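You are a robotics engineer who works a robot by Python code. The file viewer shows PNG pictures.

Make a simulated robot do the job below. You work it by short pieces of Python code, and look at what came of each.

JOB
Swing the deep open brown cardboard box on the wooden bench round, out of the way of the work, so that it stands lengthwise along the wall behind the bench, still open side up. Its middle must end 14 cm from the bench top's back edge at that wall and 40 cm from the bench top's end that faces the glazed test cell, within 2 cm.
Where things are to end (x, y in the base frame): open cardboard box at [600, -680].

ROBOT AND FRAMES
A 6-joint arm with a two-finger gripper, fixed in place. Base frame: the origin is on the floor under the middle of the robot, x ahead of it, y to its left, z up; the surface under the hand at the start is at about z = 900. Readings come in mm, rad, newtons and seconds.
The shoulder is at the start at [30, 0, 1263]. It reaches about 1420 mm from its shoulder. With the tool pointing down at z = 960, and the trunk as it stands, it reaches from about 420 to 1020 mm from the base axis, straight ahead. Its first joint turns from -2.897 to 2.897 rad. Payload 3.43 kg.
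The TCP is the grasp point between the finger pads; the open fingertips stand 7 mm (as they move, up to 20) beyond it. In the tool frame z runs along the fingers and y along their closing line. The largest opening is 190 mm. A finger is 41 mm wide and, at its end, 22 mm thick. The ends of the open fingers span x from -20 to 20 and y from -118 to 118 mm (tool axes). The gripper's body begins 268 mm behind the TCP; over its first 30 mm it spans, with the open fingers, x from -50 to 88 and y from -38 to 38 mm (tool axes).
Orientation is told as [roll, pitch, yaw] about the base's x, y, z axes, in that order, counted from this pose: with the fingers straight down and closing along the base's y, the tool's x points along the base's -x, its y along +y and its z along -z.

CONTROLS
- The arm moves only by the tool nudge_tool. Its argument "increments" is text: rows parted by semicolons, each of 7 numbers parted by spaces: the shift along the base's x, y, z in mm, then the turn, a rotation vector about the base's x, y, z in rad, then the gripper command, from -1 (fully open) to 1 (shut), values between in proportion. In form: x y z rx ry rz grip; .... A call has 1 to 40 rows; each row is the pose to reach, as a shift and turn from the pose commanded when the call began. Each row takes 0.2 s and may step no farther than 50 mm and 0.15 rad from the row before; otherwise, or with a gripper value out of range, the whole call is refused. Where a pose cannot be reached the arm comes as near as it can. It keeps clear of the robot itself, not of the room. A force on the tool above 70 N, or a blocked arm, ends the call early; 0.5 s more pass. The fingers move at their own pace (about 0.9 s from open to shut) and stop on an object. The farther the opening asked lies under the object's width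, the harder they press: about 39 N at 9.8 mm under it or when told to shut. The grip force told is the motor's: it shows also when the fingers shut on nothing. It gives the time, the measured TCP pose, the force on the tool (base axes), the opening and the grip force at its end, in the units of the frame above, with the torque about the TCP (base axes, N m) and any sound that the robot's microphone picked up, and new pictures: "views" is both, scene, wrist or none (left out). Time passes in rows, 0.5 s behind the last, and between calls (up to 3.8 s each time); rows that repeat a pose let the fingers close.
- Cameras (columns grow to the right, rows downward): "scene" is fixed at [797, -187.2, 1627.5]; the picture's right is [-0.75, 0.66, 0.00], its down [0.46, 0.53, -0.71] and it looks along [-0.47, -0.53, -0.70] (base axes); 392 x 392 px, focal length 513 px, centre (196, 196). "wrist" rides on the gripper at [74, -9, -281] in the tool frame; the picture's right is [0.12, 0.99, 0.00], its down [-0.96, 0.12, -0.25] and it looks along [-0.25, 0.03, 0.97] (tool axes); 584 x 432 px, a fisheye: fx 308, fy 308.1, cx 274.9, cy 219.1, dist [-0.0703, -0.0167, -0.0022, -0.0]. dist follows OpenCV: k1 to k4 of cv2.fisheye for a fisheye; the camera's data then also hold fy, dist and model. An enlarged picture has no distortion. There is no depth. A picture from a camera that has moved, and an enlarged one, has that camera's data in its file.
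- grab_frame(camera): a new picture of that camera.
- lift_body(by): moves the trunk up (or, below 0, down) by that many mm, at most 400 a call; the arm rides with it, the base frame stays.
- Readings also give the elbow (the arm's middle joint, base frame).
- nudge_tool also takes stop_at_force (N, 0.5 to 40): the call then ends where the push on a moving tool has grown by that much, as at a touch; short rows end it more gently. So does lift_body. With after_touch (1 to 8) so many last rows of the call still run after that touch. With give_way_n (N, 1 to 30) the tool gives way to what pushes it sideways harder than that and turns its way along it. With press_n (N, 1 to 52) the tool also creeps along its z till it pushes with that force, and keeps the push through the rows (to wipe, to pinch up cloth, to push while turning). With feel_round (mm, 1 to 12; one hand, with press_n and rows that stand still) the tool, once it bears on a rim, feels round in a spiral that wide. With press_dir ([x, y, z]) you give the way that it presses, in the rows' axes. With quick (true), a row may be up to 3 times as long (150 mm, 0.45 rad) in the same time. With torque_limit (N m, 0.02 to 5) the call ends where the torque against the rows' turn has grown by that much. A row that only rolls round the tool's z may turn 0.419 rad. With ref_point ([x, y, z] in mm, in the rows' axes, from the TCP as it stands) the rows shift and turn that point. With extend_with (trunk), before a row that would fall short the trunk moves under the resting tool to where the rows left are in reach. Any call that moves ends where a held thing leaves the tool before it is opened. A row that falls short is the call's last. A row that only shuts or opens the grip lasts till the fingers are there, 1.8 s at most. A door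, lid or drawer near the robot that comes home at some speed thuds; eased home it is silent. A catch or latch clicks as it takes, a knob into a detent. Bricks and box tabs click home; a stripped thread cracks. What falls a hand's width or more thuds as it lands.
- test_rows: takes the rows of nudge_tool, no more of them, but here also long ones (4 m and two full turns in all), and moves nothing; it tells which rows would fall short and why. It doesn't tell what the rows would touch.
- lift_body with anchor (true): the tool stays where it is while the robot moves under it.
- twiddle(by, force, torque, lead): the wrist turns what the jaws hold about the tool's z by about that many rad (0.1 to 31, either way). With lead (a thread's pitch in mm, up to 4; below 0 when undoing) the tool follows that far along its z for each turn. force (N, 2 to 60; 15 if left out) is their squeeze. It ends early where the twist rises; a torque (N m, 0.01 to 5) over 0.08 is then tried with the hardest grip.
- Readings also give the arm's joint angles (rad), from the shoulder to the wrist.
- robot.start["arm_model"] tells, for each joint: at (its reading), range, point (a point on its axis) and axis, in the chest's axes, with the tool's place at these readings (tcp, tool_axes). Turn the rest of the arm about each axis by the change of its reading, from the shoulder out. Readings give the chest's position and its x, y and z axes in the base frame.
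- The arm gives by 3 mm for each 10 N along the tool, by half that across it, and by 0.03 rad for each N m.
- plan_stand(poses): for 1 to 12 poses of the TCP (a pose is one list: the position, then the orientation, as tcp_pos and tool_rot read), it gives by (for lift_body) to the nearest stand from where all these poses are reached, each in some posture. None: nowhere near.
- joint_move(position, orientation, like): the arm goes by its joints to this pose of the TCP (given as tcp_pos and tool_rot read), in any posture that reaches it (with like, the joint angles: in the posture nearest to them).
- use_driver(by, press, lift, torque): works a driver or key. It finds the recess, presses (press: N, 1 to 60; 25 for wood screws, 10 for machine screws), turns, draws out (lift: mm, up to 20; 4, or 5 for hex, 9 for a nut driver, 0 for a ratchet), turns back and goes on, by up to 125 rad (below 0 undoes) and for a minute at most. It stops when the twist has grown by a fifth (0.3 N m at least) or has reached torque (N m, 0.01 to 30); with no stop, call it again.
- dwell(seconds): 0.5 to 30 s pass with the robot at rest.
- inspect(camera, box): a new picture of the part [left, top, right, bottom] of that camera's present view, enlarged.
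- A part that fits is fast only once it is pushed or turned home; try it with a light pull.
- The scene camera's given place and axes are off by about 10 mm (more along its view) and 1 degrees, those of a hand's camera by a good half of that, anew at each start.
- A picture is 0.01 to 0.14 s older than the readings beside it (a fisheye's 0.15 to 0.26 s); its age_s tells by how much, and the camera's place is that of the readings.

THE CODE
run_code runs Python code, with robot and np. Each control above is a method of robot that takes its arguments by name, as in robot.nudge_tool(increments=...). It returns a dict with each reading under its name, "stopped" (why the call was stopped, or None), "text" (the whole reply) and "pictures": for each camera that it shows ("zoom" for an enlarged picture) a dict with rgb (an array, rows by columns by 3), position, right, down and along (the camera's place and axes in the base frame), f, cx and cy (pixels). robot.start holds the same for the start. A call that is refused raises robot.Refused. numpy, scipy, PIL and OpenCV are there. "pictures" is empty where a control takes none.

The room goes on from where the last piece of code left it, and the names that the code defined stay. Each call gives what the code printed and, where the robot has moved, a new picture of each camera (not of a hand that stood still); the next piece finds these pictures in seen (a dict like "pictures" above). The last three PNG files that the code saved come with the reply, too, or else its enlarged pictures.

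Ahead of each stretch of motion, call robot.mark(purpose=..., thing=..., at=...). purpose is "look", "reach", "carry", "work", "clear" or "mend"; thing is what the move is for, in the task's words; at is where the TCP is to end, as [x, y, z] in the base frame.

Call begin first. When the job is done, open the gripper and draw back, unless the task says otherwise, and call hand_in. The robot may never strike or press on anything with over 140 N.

Request:
begin()

```text
The code runs in /workdir/runs/start0.
clock: 0.0
tcp_pos: [147.6, -716.0, 1196.6]
tool_rot: [0.0, 0.0, 0.0]
contact_force: [-0.3, 0.3, -0.1]
ft_torque: [0.01, 0.0, 0.01]
opening: 189.9
grasp_force: 0.0
joint angles: [1.407, 0.501, 0.0, 1.475, 0.0, 1.166, -1.408]
elbow: [80.0, -309.4, 1743.4]
trunk travel left (down, up): [-240.0, 200.0]
chest position: [0.0, -0.5, 1261.5]
chest axes: [[1.0, 0.0003, -0.0002], [-0.0003, 1.0, 0.0001], [0.0002, -0.0001, 1.0]]
at 0 s; pictures: scene, wrist
```

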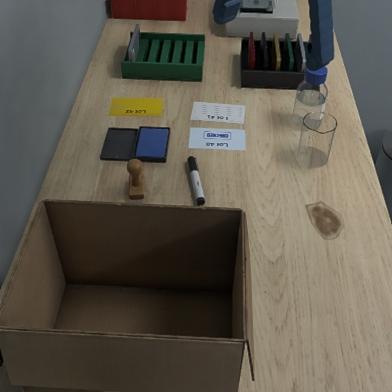

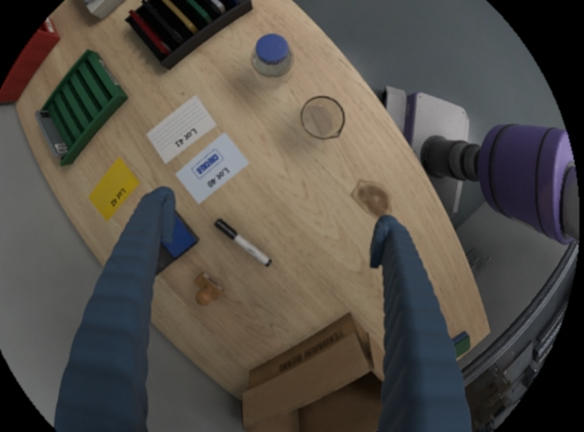

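```python
import cv2
from PIL import Image
s=robot.start
for k,v in s.items():
    if k!='pictures': print(k, v)
for c,p in s['pictures'].items():
    print(c,{k:v for k,v in p.items() if k!='rgb'})
    im=Image.fromarray(p['rgb']); im.resize((im.width*3,im.height*3),Image.BICUBIC).save(c+'0.png')
```

```text
stopped None
text clock: 0.0
tcp_pos: [147.6, -716.0, 1196.6]
tool_rot: [0.0, 0.0, 0.0]
contact_force: [-0.3, 0.3, -0.1]
ft_torque: [0.01, 0.0, 0.01]
opening: 189.9
grasp_force: 0.0
joint angles: [1.407, 0.501, 0.0, 1.475, 0.0, 1.166, -1.408]
elbow: [80.0, -309.4, 1743.4]
trunk travel left (down, up): [-240.0, 200.0]
chest position: [0.0, -0.5, 1261.5]
chest axes: [[1.0, 0.0003, -0.0002], [-0.0003, 1.0, 0.0001], [0.0002, -0.0001, 1.0]]
clock 0.0
tcp_pos [147.6, -716.0, 1196.6]
tool_rot [0.0, 0.0, 0.0]
contact_force [-0.3, 0.3, -0.1]
ft_torque [0.01, 0.0, 0.01]
opening 189.9
grasp_force 0.0
joint angles [1.407, 0.501, 0.0, 1.475, 0.0, 1.166, -1.408]
elbow [80.0, -309.4, 1743.4]
trunk travel left (down, up) [-240.0, 200.0]
chest position [0.0, -0.5, 1261.5]
chest axes [[1.0, 0.0003, -0.0002], [-0.0003, 1.0, 0.0001], [0.0002, -0.0001, 1.0]]
arm_model {'at': [1.40743, 0.50021, 0.0, 1.4755, 0.0, 1.16588, -1.40761], 'range': [[-2.86234, 2.86234], [-1.46608, 2.05949], [0.0, 0.0], [0.03491, 2.56563], [-2.86234, 2.86234], [-2.00713, 2.00713], [-3.00197, 3.00197]], 'point': [[29.8, 0.1, -176.5], [29.7, 0.1, 1.5], [43.0, -80.8, 151.6], [80.5, -308.5, 480.2], [104.0, -450.8, 467.3], [147.7, -716.0, 352.2], [147.7, -716.0, 282.2]], 'axis': [[0.0002, -0.0001, -1.0], [0.9867, 0.1627, 0.0002], [0.0, 0.0, 0.0], [0.9867, 0.1627, 0.0002], [0.1496, -0.907, -0.3937], [0.9867, 0.1627, 0.0001], [0.0002, -0.0001, -1.0]], 'slides': [False, False, False, False, False, False, False], 'tcp':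 [147.8, -716.0, -62.8], 'tool_axes': [[-1.0, -0.0003, -0.0002], [-0.0003, 1.0, -0.0001], [0.0002, -0.0001, -1.0]]}
scene {'position': array([ 797. , -187.2, 1627.5]), 'right': array([-0.7524,  0.6587,  0.    ]), 'down': array([ 0.4643,  0.5303, -0.7094]), 'along': array([-0.4673, -0.5338, -0.7048]), 'f': 512.9, 'cx': 196.0, 'cy': 196.0, 'age_s': 0.031}
wrist {'position': array([  75.4, -726.7, 1476.7]), 'right': array([-1.197e-01,  9.928e-01,  9.000e-04]), 'down': array([0.9617, 0.1157, 0.2483]), 'along': array([ 0.2465,  0.0306, -0.9687]), 'f': 308.0, 'cx': 274.9, 'cy': 219.1, 'fy': 308.1, 'dist': array([-0.0703, -0.0167, -0.0022, -0.    ]), 'model': 'fisheye', 'age_s': 0.213}
at 0 s; pictures: scene0.png, wrist0.png
```

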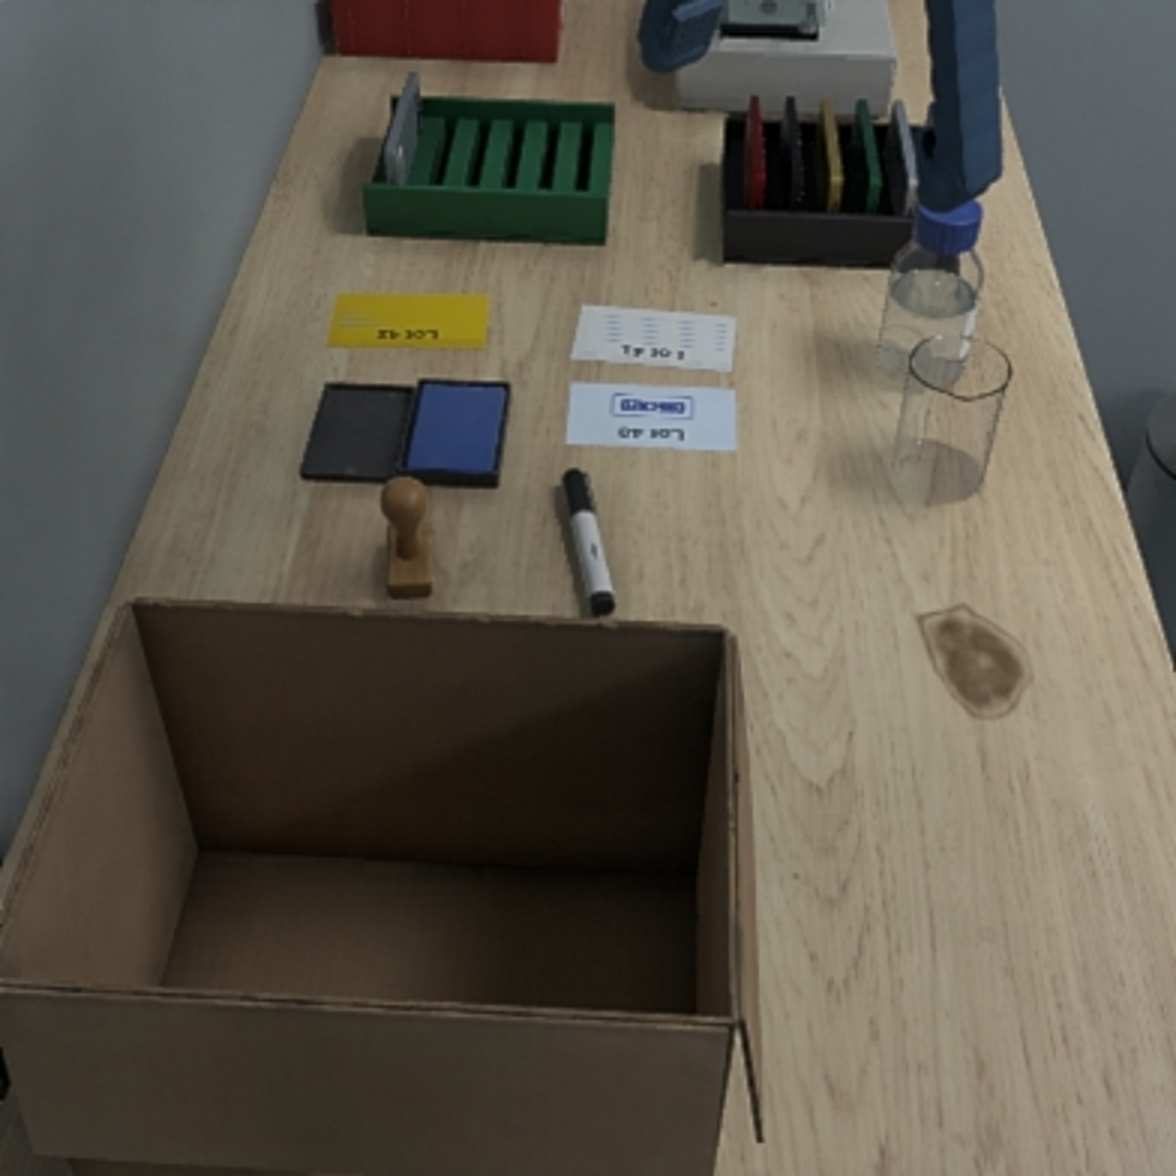

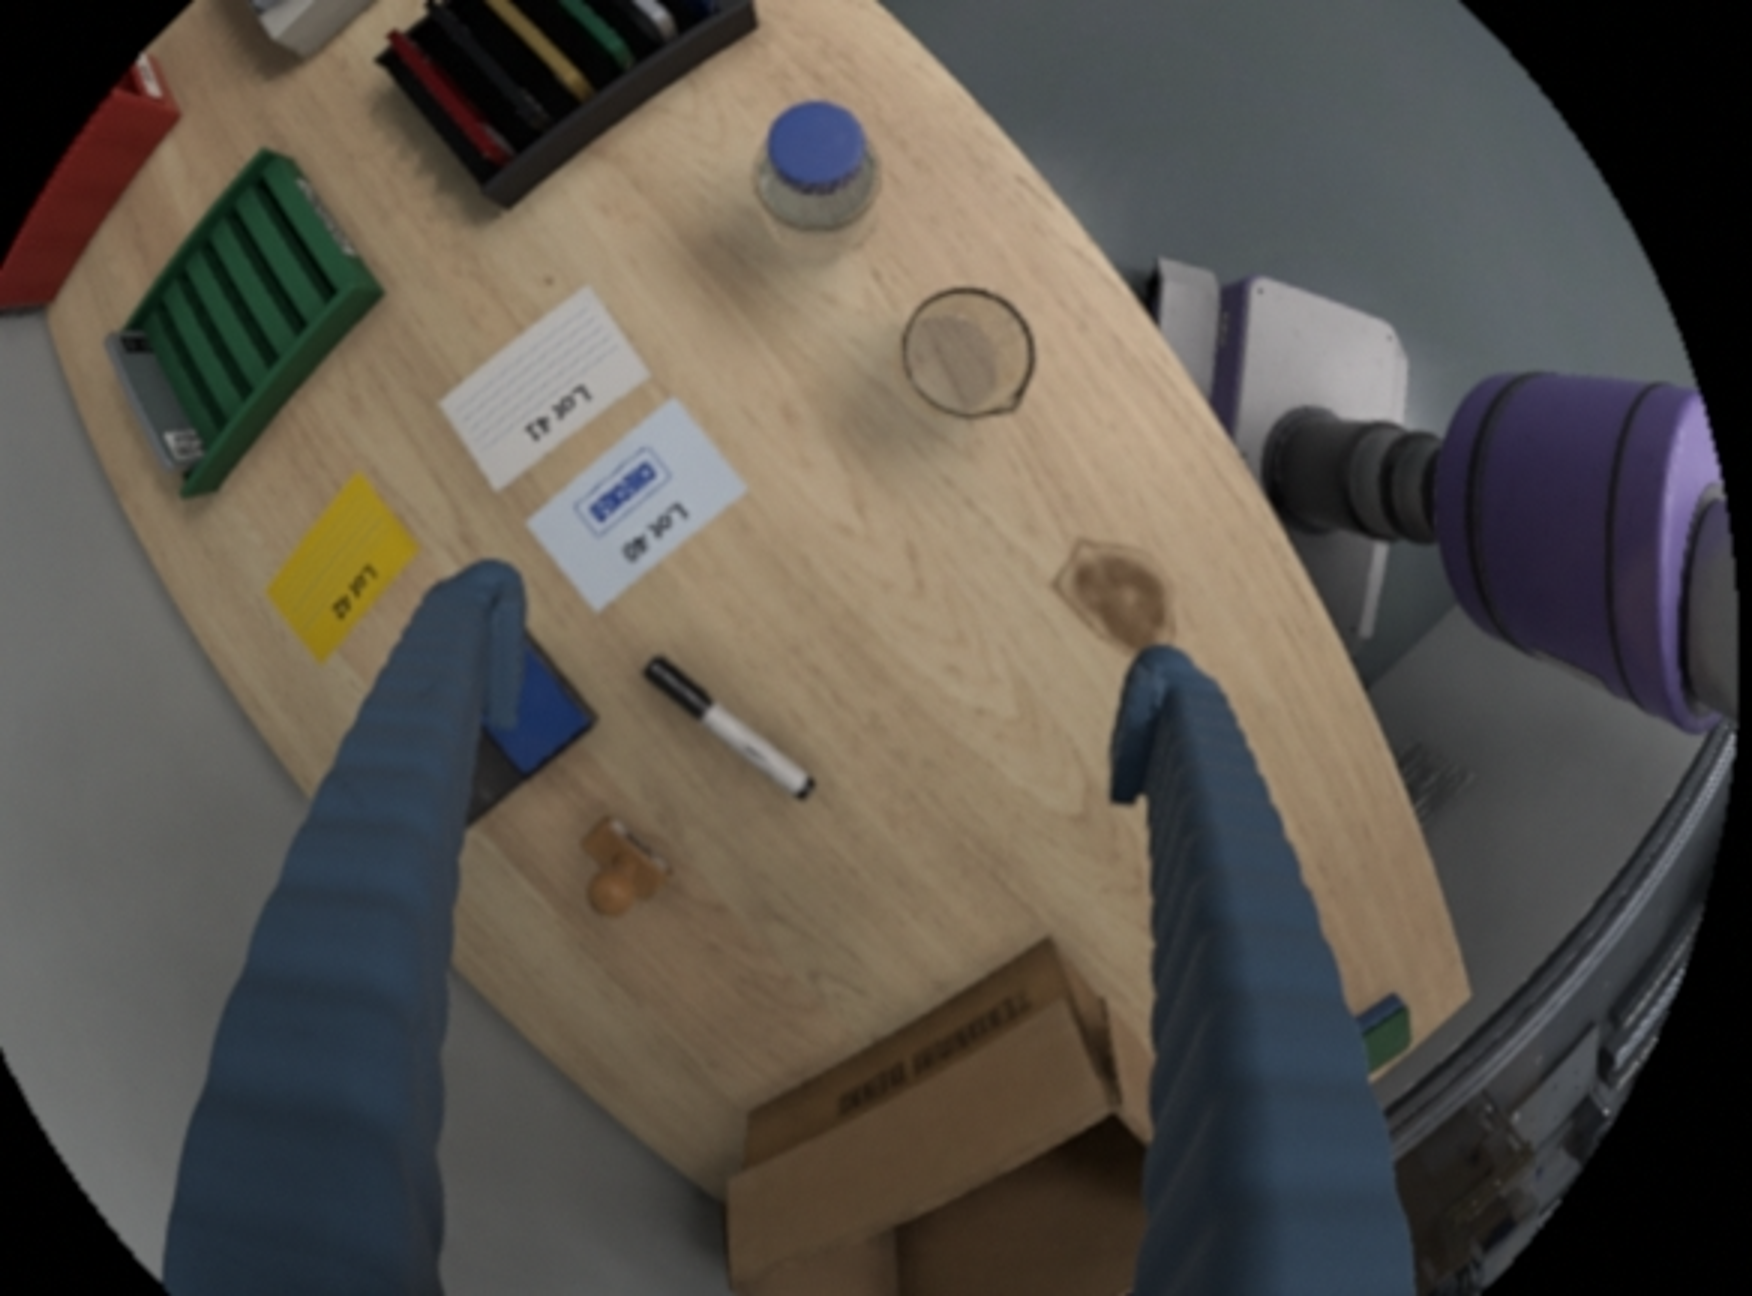

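```python
def zoom(cam,box,name=None):
    r=robot.inspect(camera=cam,box=box)
    p=r['pictures']['zoom']
    print(name,p['rgb'].shape,{k:v for k,v in p.items() if k!='rgb'})
    if name: Image.fromarray(p['rgb']).save(name+'.png')
    return p
z1=zoom('scene',[0,180,140,320],'z1')
z2=zoom('scene',[170,180,310,320],'z2')
z3=zoom('wrist',[220,280,400,432],'z3')
```

```text
z1 (392, 392, 3) {'position': array([ 797. , -187.2, 1627.5]), 'right': array([-0.7524,  0.6587,  0.    ]), 'down': array([ 0.4643,  0.5303, -0.7094]), 'along': array([-0.4673, -0.5338, -0.7048]), 'f': 1436.2, 'cx': 548.8, 'cy': 44.8, 'age_s': 0.031}
z2 (392, 392, 3) {'position': array([ 797. , -187.2, 1627.5]), 'right': array([-0.7524,  0.6587,  0.    ]), 'down': array([ 0.4643,  0.5303, -0.7094]), 'along': array([-0.4673, -0.5338, -0.7048]), 'f': 1436.2, 'cx': 72.8, 'cy': 44.8, 'age_s': 0.031}
z3 (584, 584, 3) {'position': array([  75.4, -726.7, 1476.7]), 'right': array([-1.197e-01,  9.928e-01,  9.000e-04]), 'down': array([0.9617, 0.1157, 0.2483]), 'along': array([ 0.2465,  0.0306, -0.9687]), 'f': 719.1, 'cx': 166.2, 'cy': -135.9, 'age_s': 0.213}
at 0 s; pictures: z1.png, z2.png, z3.png
```

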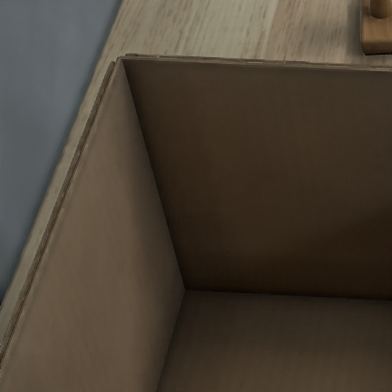

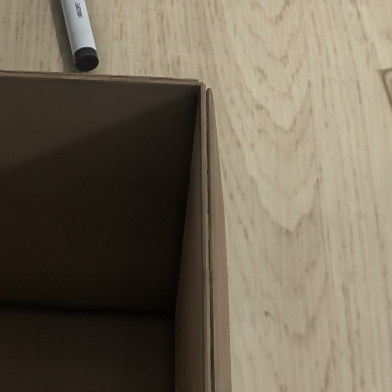

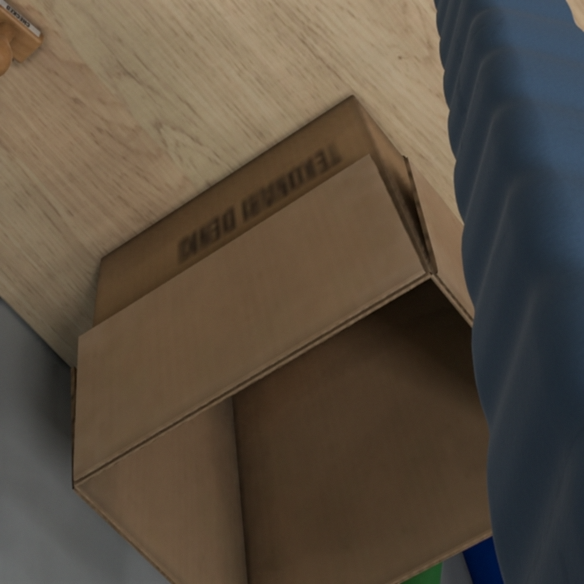

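```python
z4=zoom('wrist',[230,330,430,432],'z4')
z5=zoom('wrist',[420,260,584,432],'z5')
z6=zoom('scene',[0,292,100,392],'z6')
```

```text
z4 (584, 584, 3) {'position': array([  75.4, -726.7, 1476.7]), 'right': array([-1.197e-01,  9.928e-01,  9.000e-04]), 'down': array([0.9617, 0.1157, 0.2483]), 'along': array([ 0.2465,  0.0306, -0.9687]), 'f': 605.2, 'cx': 113.4, 'cy': -147.2, 'age_s': 0.213}
z5 (584, 584, 3) {'position': array([  75.4, -726.7, 1476.7]), 'right': array([-1.197e-01,  9.928e-01,  9.000e-04]), 'down': array([0.9617, 0.1157, 0.2483]), 'along': array([ 0.2465,  0.0306, -0.9687]), 'f': 292.4, 'cx': -43.3, 'cy': -43.3, 'age_s': 0.213}
z6 (392, 392, 3) {'position': array([ 797. , -187.2, 1627.5]), 'right': array([-0.7524,  0.6587,  0.    ]), 'down': array([ 0.4643,  0.5303, -0.7094]), 'along': array([-0.4673, -0.5338, -0.7048]), 'f': 2010.7, 'cx': 768.3, 'cy': -376.3, 'age_s': 0.031}
at 0 s; pictures: z4.png, z5.png, z6.png
```

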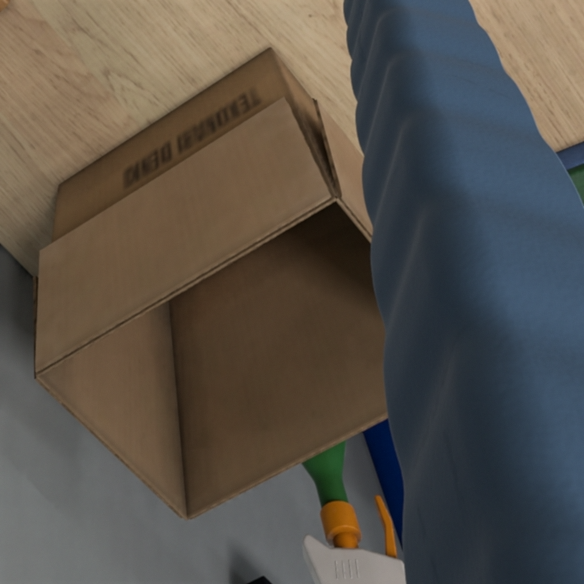

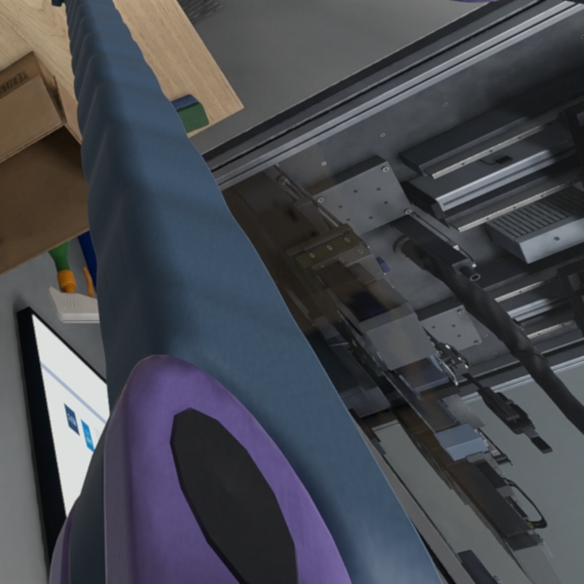

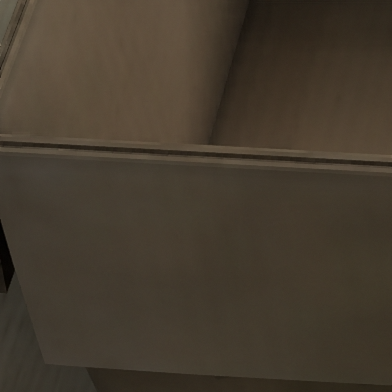

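```python
def ray(p,u,v):
    if p.get('model')=='fisheye':
        K=np.array([[p['f'],0,p['cx']],[0,p['fy'],p['cy']],[0,0,1]])
        x,y=cv2.fisheye.undistortPoints(np.array([[[u,v]]],float),K,np.array(p['dist'],float))[0,0]
    else:
        x=(u-p['cx'])/p['f']; y=(v-p['cy'])/p['f']
    d=x*np.array(p['right'])+y*np.array(p['down'])+np.array(p['along'])
    return np.array(p['position'],float),d/np.linalg.norm(d)
def onz(p,u,v,z):
    o,d=ray(p,u,v); return o+d*(z-o[2])/d[2]
def tri(*obs):
    A=np.zeros((3,3));b=np.zeros(3);rs=[]
    for p,u,v in obs:
        o,d=ray(p,u,v);M=np.eye(3)-np.outer(d,d);A+=M;b+=M@o;rs.append((o,M))
    X=np.linalg.solve(A,b)
    return X.round(1),[round(float(np.linalg.norm(M@(X-o))),1) for o,M in rs]
def proj(p,X):
    X=np.atleast_2d(X)-p['position']
    c=np.stack([X@p['right'],X@p['down'],X@p['along']],-1)
    if p.get('model')=='fisheye':
        r=np.hypot(c[:,0],c[:,1]);th=np.arctan2(r,c[:,2]);k=p['dist']
        td=th*(1+k[0]*th**2+k[1]*th**4+k[2]*th**6+k[3]*th**8)
        return np.stack([p['cx']+p['f']*td*c[:,0]/r,p['cy']+p['fy']*td*c[:,1]/r],-1)
    return np.stack([p['cx']+p['f']*c[:,0]/c[:,2],p['cy']+p['f']*c[:,1]/c[:,2]],-1)
S0=s['pictures']['scene'];W0=s['pictures']['wrist']
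def T(a,b): return tri((S0,a[0]/3,a[1]/3),(W0,b[0]/3,b[1]/3))
print('cards')
for a,b in [((737,450),(747,489)),((736,388),(677,397)),((570,382),(527,523)),((566,444),(597,612)),((737,317),(586,286)),((582,305),(439,404)),((490,295),(361,472)),((336,295),(266,593)),((327,346),(323,664)),((488,348),(421,546))]:
    print(T(a,b))
print('box top far right',tri((z2,202,82),(z3,432,273)))
print('box top far left',tri((z1,121,57),(z3,75,487)))
print('box top near left',tri((z6,-10,140),(z4,188,518)))
print('box bottom',onz(z3,354,95,900),onz(z3,102,258,900))
print('inner bottom',onz(z1,186,290,903),onz(z2,176,314,903))
print('back edge',[onz(S0,u/3,v/3,900).round() for u,v in [(322,60),(222,310),(110,590)]],[onz(W0,u/3,v/3,900).round() for u,v in [(48,320),(160,590),(305,800),(455,965),(725,1200)]])
print('front edge',[onz(S0,u/3,v/3,900).round() for u,v in [(1002,100),(1176,660)]],[onz(W0,u/3,v/3,900).round() for u,v in [(880,0),(1150,320),(1370,700),(1470,995)]])
print('corner',onz(z5,244,107,900),onz(z5,190,136,900))
```

```text
cards
(array([ 125. , -775.9,  890.7]), [6.9, 6.9])
(array([  71. , -828.8,  890.3]), [8.3, 8.3])
(array([ 161.8, -923.7,  885.8]), [7.6, 7.6])
(array([ 216. , -867.6,  888. ]), [6.0, 6.0])
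(array([-4.000e-01, -8.995e+02,  8.871e+02]), [7.6, 7.6])
(array([  83.7, -999.3,  883.9]), [7.5, 7.5])
(array([  134. , -1060.4,   884.3]), [7.4, 7.4])
(array([  230.9, -1151. ,   881.5]), [5.9, 5.9])
(array([  280.3, -1091.1,   885. ]), [6.0, 6.0])
(array([  183.2, -1003.4,   885.4]), [5.9, 5.9])
box top far right (array([ 416. , -519.3, 1102.7]), [2.8, 2.8])
box top far left (array([ 620. , -724.2, 1101.6]), [0.1, 0.1])
box top near left (array([ 764.3, -575.2, 1103.3]), [2.1, 2.1])
box bottom [ 415.44682408 -514.49058884  900.        ] [ 618.30945588 -723.00110315  900.        ]
inner bottom [ 623.34213856 -721.99736899  903.        ] [ 421.38710463 -521.93622194  903.        ]
back edge [array([   14., -1495.,   900.]), array([  327., -1179.,   900.]), array([ 557., -948.,  900.])] [array([  -20., -1487.,   900.]), array([  231., -1258.,   900.]), array([  387., -1103.,   900.]), array([ 512., -974.,  900.]), array([ 749., -738.,  900.])]
front edge [array([-442., -983.,  900.]), array([  74., -441.,  900.])] [array([-238., -726.,  900.]), array([ -30., -524.,  900.]), array([ 206., -287.,  900.]), array([503.,   4., 900.])]
corner [503.17828392   4.69470633 900.        ] [599.06611076 -94.88518841 900.        ]
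at 0 s; pictures: none, as the robot has not moved
```

```python
def rays_grid(p,sc):
    H,W=p['rgb'].shape[:2]
    u,v=np.meshgrid((np.arange(W*sc)+.5)/sc,(np.arange(H*sc)+.5)/sc)
    x=(u-p['cx'])/p['f'];y=(v-p['cy'])/p.get('fy',p['f'])
    if p.get('model')=='fisheye':
        td=np.hypot(x,y);k=p['dist'];th=np.linspace(0,1.45,3000)
        tt=th*(1+k[0]*th**2+k[1]*th**4+k[2]*th**6+k[3]*th**8)
        t=np.interp(td,tt,th);f=np.tan(t)/np.maximum(td,1e-9);x=x*f;y=y*f
    return x,y
def mosaic(cam,sc=4,step=None):
    p=robot.grab_frame(camera=cam)['pictures'][cam]
    H,W=p['rgb'].shape[:2]
    x,y=rays_grid(p,sc)
    out=cv2.resize(p['rgb'],None,fx=sc,fy=sc,interpolation=cv2.INTER_CUBIC)
    n=(5,4) if cam=='wrist' else (4,4)
    us=np.linspace(0,W,n[0]+1).round().astype(int);vs=np.linspace(0,H,n[1]+1).round().astype(int)
    for i in range(n[0]):
        for j in range(n[1]):
            b=[max(0,int(us[i])-2),max(0,int(vs[j])-2),min(W,int(us[i+1])+2),min(H,int(vs[j+1])+2)]
            try: z=robot.inspect(camera=cam,box=b)['pictures']['zoom']
            except robot.Refused as e: print('ref',b,e);continue
            sl=(slice(vs[j]*sc,vs[j+1]*sc),slice(us[i]*sc,us[i+1]*sc))
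            mx=(x[sl]*z['f']+z['cx']-.5).astype(np.float32);my=(y[sl]*z['f']+z['cy']-.5).astype(np.float32)
            h,w=z['rgb'].shape[:2]
            ok=(mx>=0)&(my>=0)&(mx<=w-1)&(my<=h-1)
            t=cv2.remap(z['rgb'],mx,my,cv2.INTER_LINEAR)
            out[sl][ok]=t[ok]
    q=dict(p);q['rgb']=out
    for k in ('f','fy','cx','cy'):
        if k in q:q[k]=q[k]*sc
    return q
def show(q,name,g=0.7,box=None,sc=1):
    im=(255*(q['rgb']/255.)**g).astype(np.uint8)
    if box: im=im[box[1]:box[3],box[0]:box[2]]
    if sc!=1: im=cv2.resize(im,None,fx=sc,fy=sc,interpolation=cv2.INTER_CUBIC)
    Image.fromarray(im).save(name+'.png')
MS0=mosaic('scene');MW0=mosaic('wrist',3)
show(MS0,'ms0');show(MW0,'mw0')
```

```text
at 0 s; pictures: ms0.png, mw0.png
```

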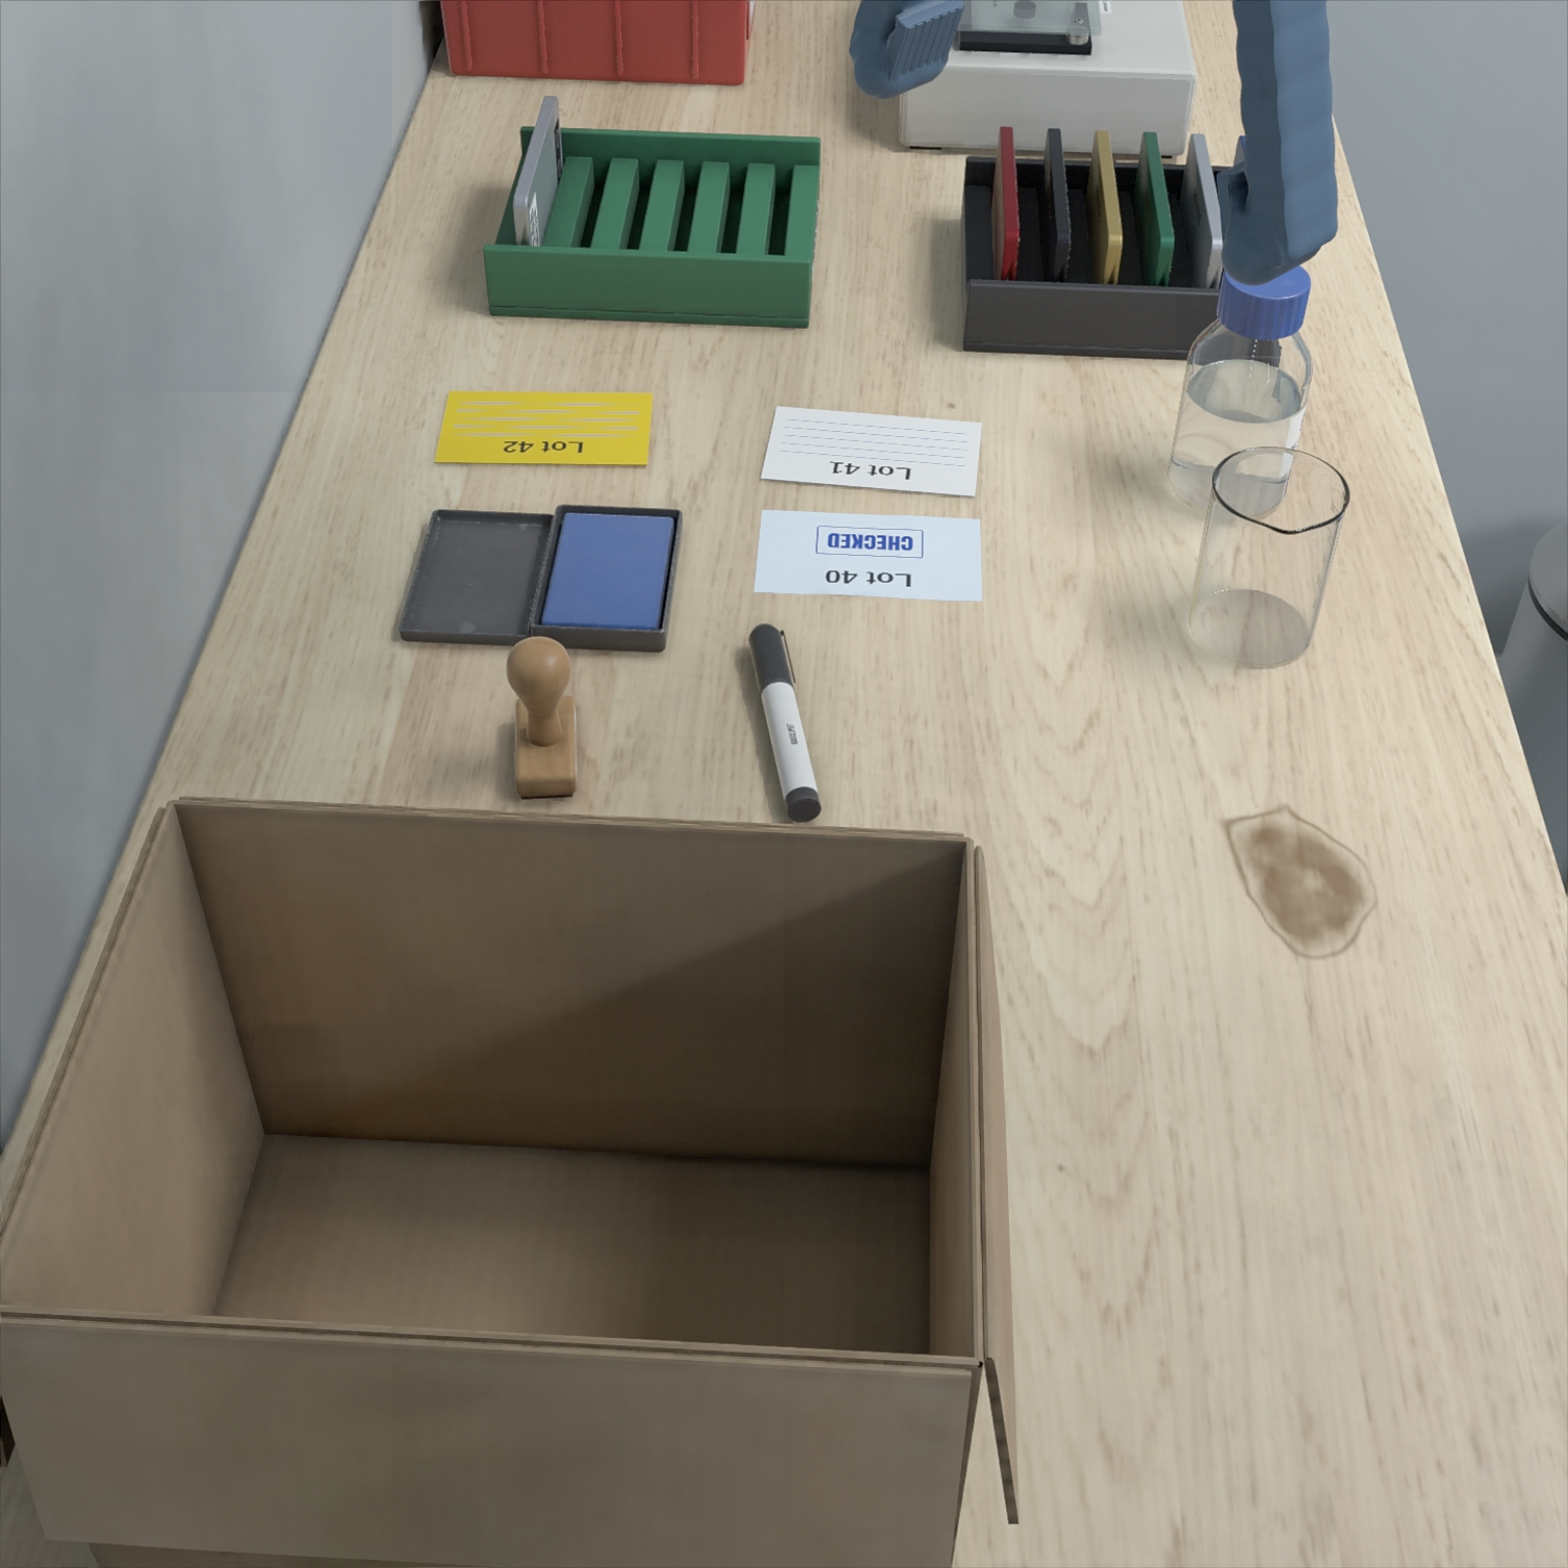

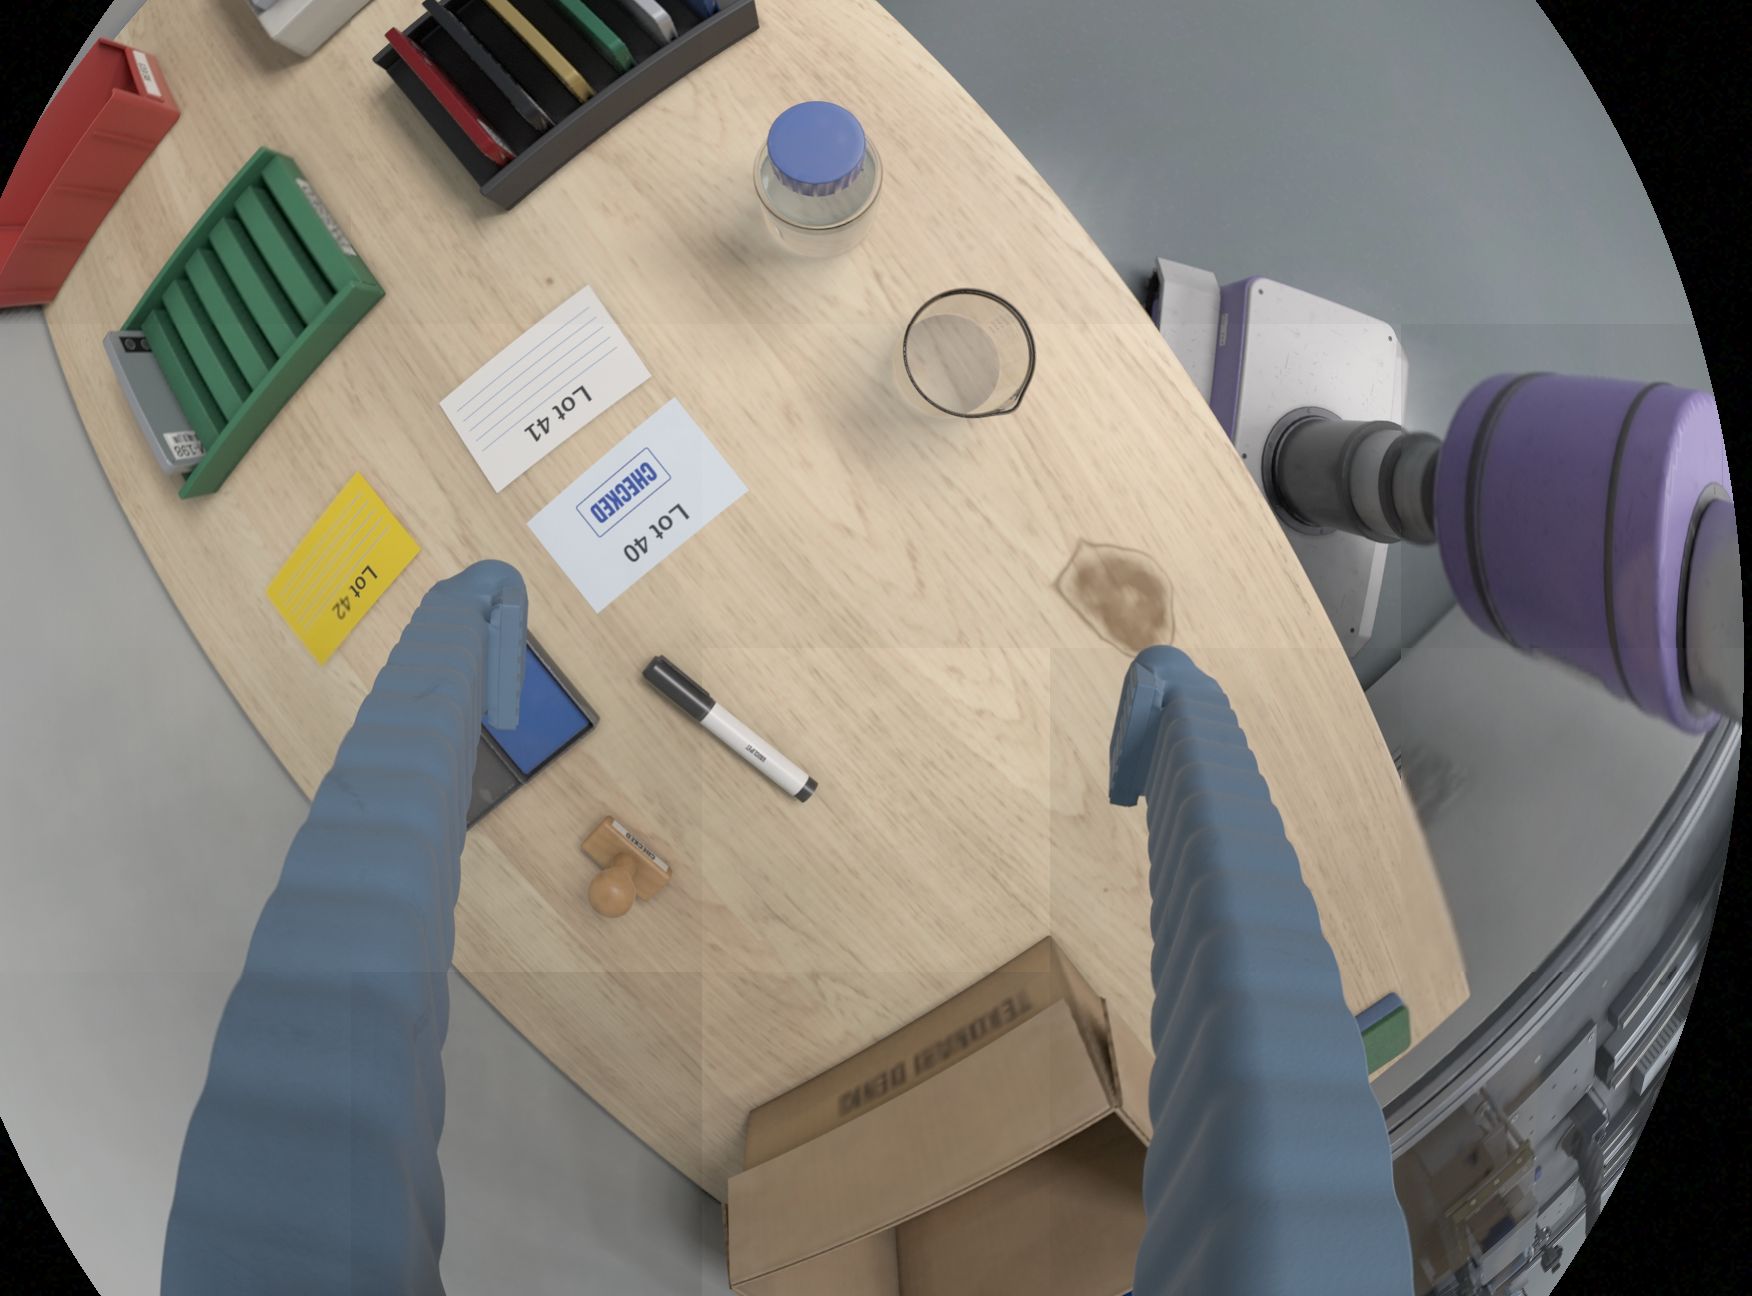

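```python
from scipy.spatial.transform import Rotation as Rot
th=np.radians(44.5);A=np.array([np.cos(th),np.sin(th),0]);B=np.array([np.sin(th),-np.cos(th),0])
def ab(X): X=np.array(X,float);return np.array([X@A,X@B,X[2]]).round(1)
def onb(p,u,v,b):
    o,d=ray(p,u,v);return o+d*(b-o@B)/(d@B)
for b in (950,1000,1045):
    print(b,'screen',ab(onb(z5,18,310,b)),ab(onb(z5,30,307,b)),ab(onb(z5,105,378,b)),ab(onb(z5,45,583,b)),'bottle neck',ab(onb(z4,340,520,b)),'nozzle',ab(onb(z4,305,540,b)))
FR=onz(MS0,968,840,1102);FL=onz(MS0,174,804,1102);NR=onz(MS0,978,1358,1102)
print(FR,FL,NR,ab(FR),ab(FL),ab(NR),ab([600,-680,0]))
print('stamp',ab(onz(MS0,545,795,900)),'pen',ab(onz(MS0,803,820,900)))
def rows2s(R): return '; '.join(' '.join(f'{x:.4f}' for x in r) for r in R)
def ease(n):
    t=np.arange(1,n+1)/n;return t*t*(3-2*t)
P0=np.array(s['tcp_pos']);P1=np.array([514,-622,1165.])
R=[[*( (P1-P0)*e),0,0,np.radians(-45)*e,-1+1.2*e] for e in ease(15)]
print(robot.test_rows(increments=rows2s(R))['text'])
print(robot.plan_stand(poses=[[514,-622,1075,0,0,-.785],[460,-580,1095,0,0,-1.57],[527,-607,1075,0,0,-2.356]])['text'])
```

```text
950 screen [ 222.4  950.  1114.7] [ 271.8  950.  1092.2] [ 559.6  950.  1092.3] [ 195.1  950.  1336.4] bottle neck [495.3 950.  957.2] nozzle [ 380.1  950.  1022. ]
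1000 screen [ 311.8 1000.  1067. ] [ 367.7 1000.  1041.4] [ 693.6 1000.  1041.5] [ 280.9 1000.  1317.9] bottle neck [ 620.8 1000.   888.6] nozzle [ 490.3 1000.   962. ]
1045 screen [ 392.4 1045.  1024. ] [ 454.1 1045.   995.8] [ 814.2 1045.   995.8] [ 358.2 1045.  1301.2] bottle neck [ 733.8 1045.   826.9] nozzle [ 589.6 1045.   907.9]
[ 418.12580152 -521.18633805 1102.        ] [ 620.48585026 -722.12538518 1102.        ] [ 559.32079397 -375.1961835  1102.        ] [ -67.1  664.8 1102. ] [ -63.6  950.  1102. ] [ 136.   659.6 1102. ] [-48.7 905.6   0. ]
stamp [-276.2  865.7  900. ] pen [-268.5  735.8  900. ]
every row is in reach
by: 100.0
at 0 s; pictures: scene, wrist
```

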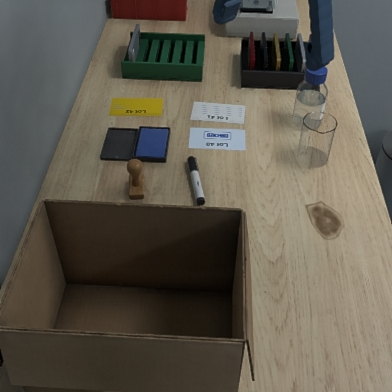

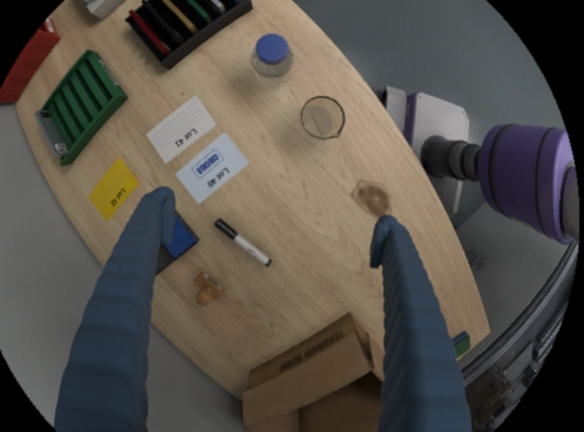

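```python
way=[[514,-622,1165,-45],[514,-622,1075,-45],[514,-622,1095,-45],[470,-610,1095,-70],[460,-580,1095,-90],[470,-560,1095,-125],[527,-607,1095,-135],[527,-607,1072,-135],[527,-607,1180,-135]]
R=[[*(np.array(w[:3])-P0),0,0,np.radians(w[3]),0] for w in way]
print(robot.test_rows(increments=rows2s(R))['text'])
for w in way: print(w,robot.plan_stand(poses=[[*w[:3],0,0,float(np.radians(w[3]))]])['text'])
```

```text
every row is in reach
[514, -622, 1165, -45] by: 100.0
[514, -622, 1075, -45] by: 100.0
[514, -622, 1095, -45] by: 100.0
[470, -610, 1095, -70] by: 0.0
[460, -580, 1095, -90] by: 0.0
[470, -560, 1095, -125] by: 0.0
[527, -607, 1095, -135] by: 100.0
[527, -607, 1072, -135] by: 100.0
[527, -607, 1180, -135] by: 100.0
at 0 s; pictures: scene, wrist
```

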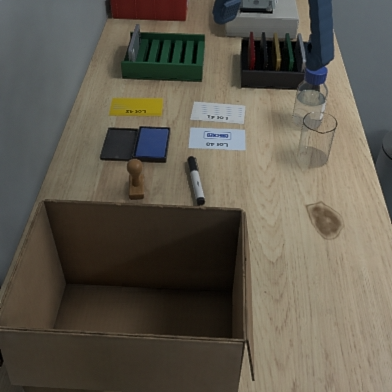

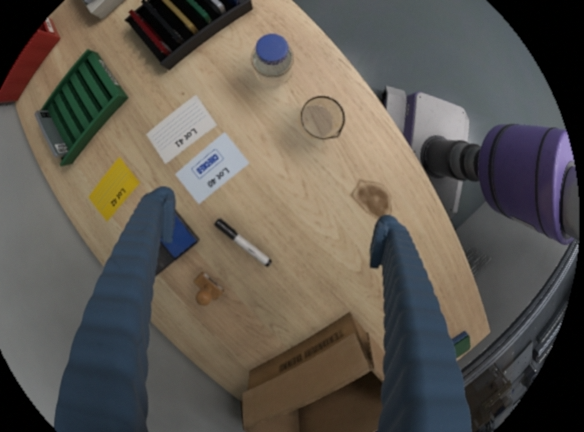

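```python
P1=np.array([516,-625,1150.]);YAW=np.radians(-45)
robot.mark(purpose="reach",thing="open cardboard box",at=[516,-625,1075])
R=[[*((P1-P0)*np.array([e,e,e**2])),0,0,YAW*e,-1+1.25*e] for e in ease(14)]
r=robot.nudge_tool(increments=rows2s(R));print(r['text'])
MS1=mosaic('scene');MW1=mosaic('wrist',3)
show(MS1,'ms1');show(MW1,'mw1');r1=r
```

```text
clock: 4.0
tcp_pos: [516.3, -625.6, 1150.0]
tool_rot: [0.005, 0.002, -0.787]
contact_force: [-0.4, -0.5, -0.3]
ft_torque: [0.01, -0.03, 0.01]
opening: 72.3
grasp_force: 0.0
joint angles: [0.913, 0.642, 0.0, 1.325, 0.003, 1.176, -0.127]
elbow: [260.9, -299.0, 1693.0]
joints allow a turn about the tool's z of: [3.142, -2.793]
trunk travel left (down, up): [-240.0, 200.0]
chest position: [2.2, -0.8, 1262.0]
chest axes: [[1.0, 0.0002, -0.0007], [-0.0002, 1.0, 0.0001], [0.0007, -0.0001, 1.0]]
at 4 s; pictures: scene, wrist, ms1.png, mw1.png
```

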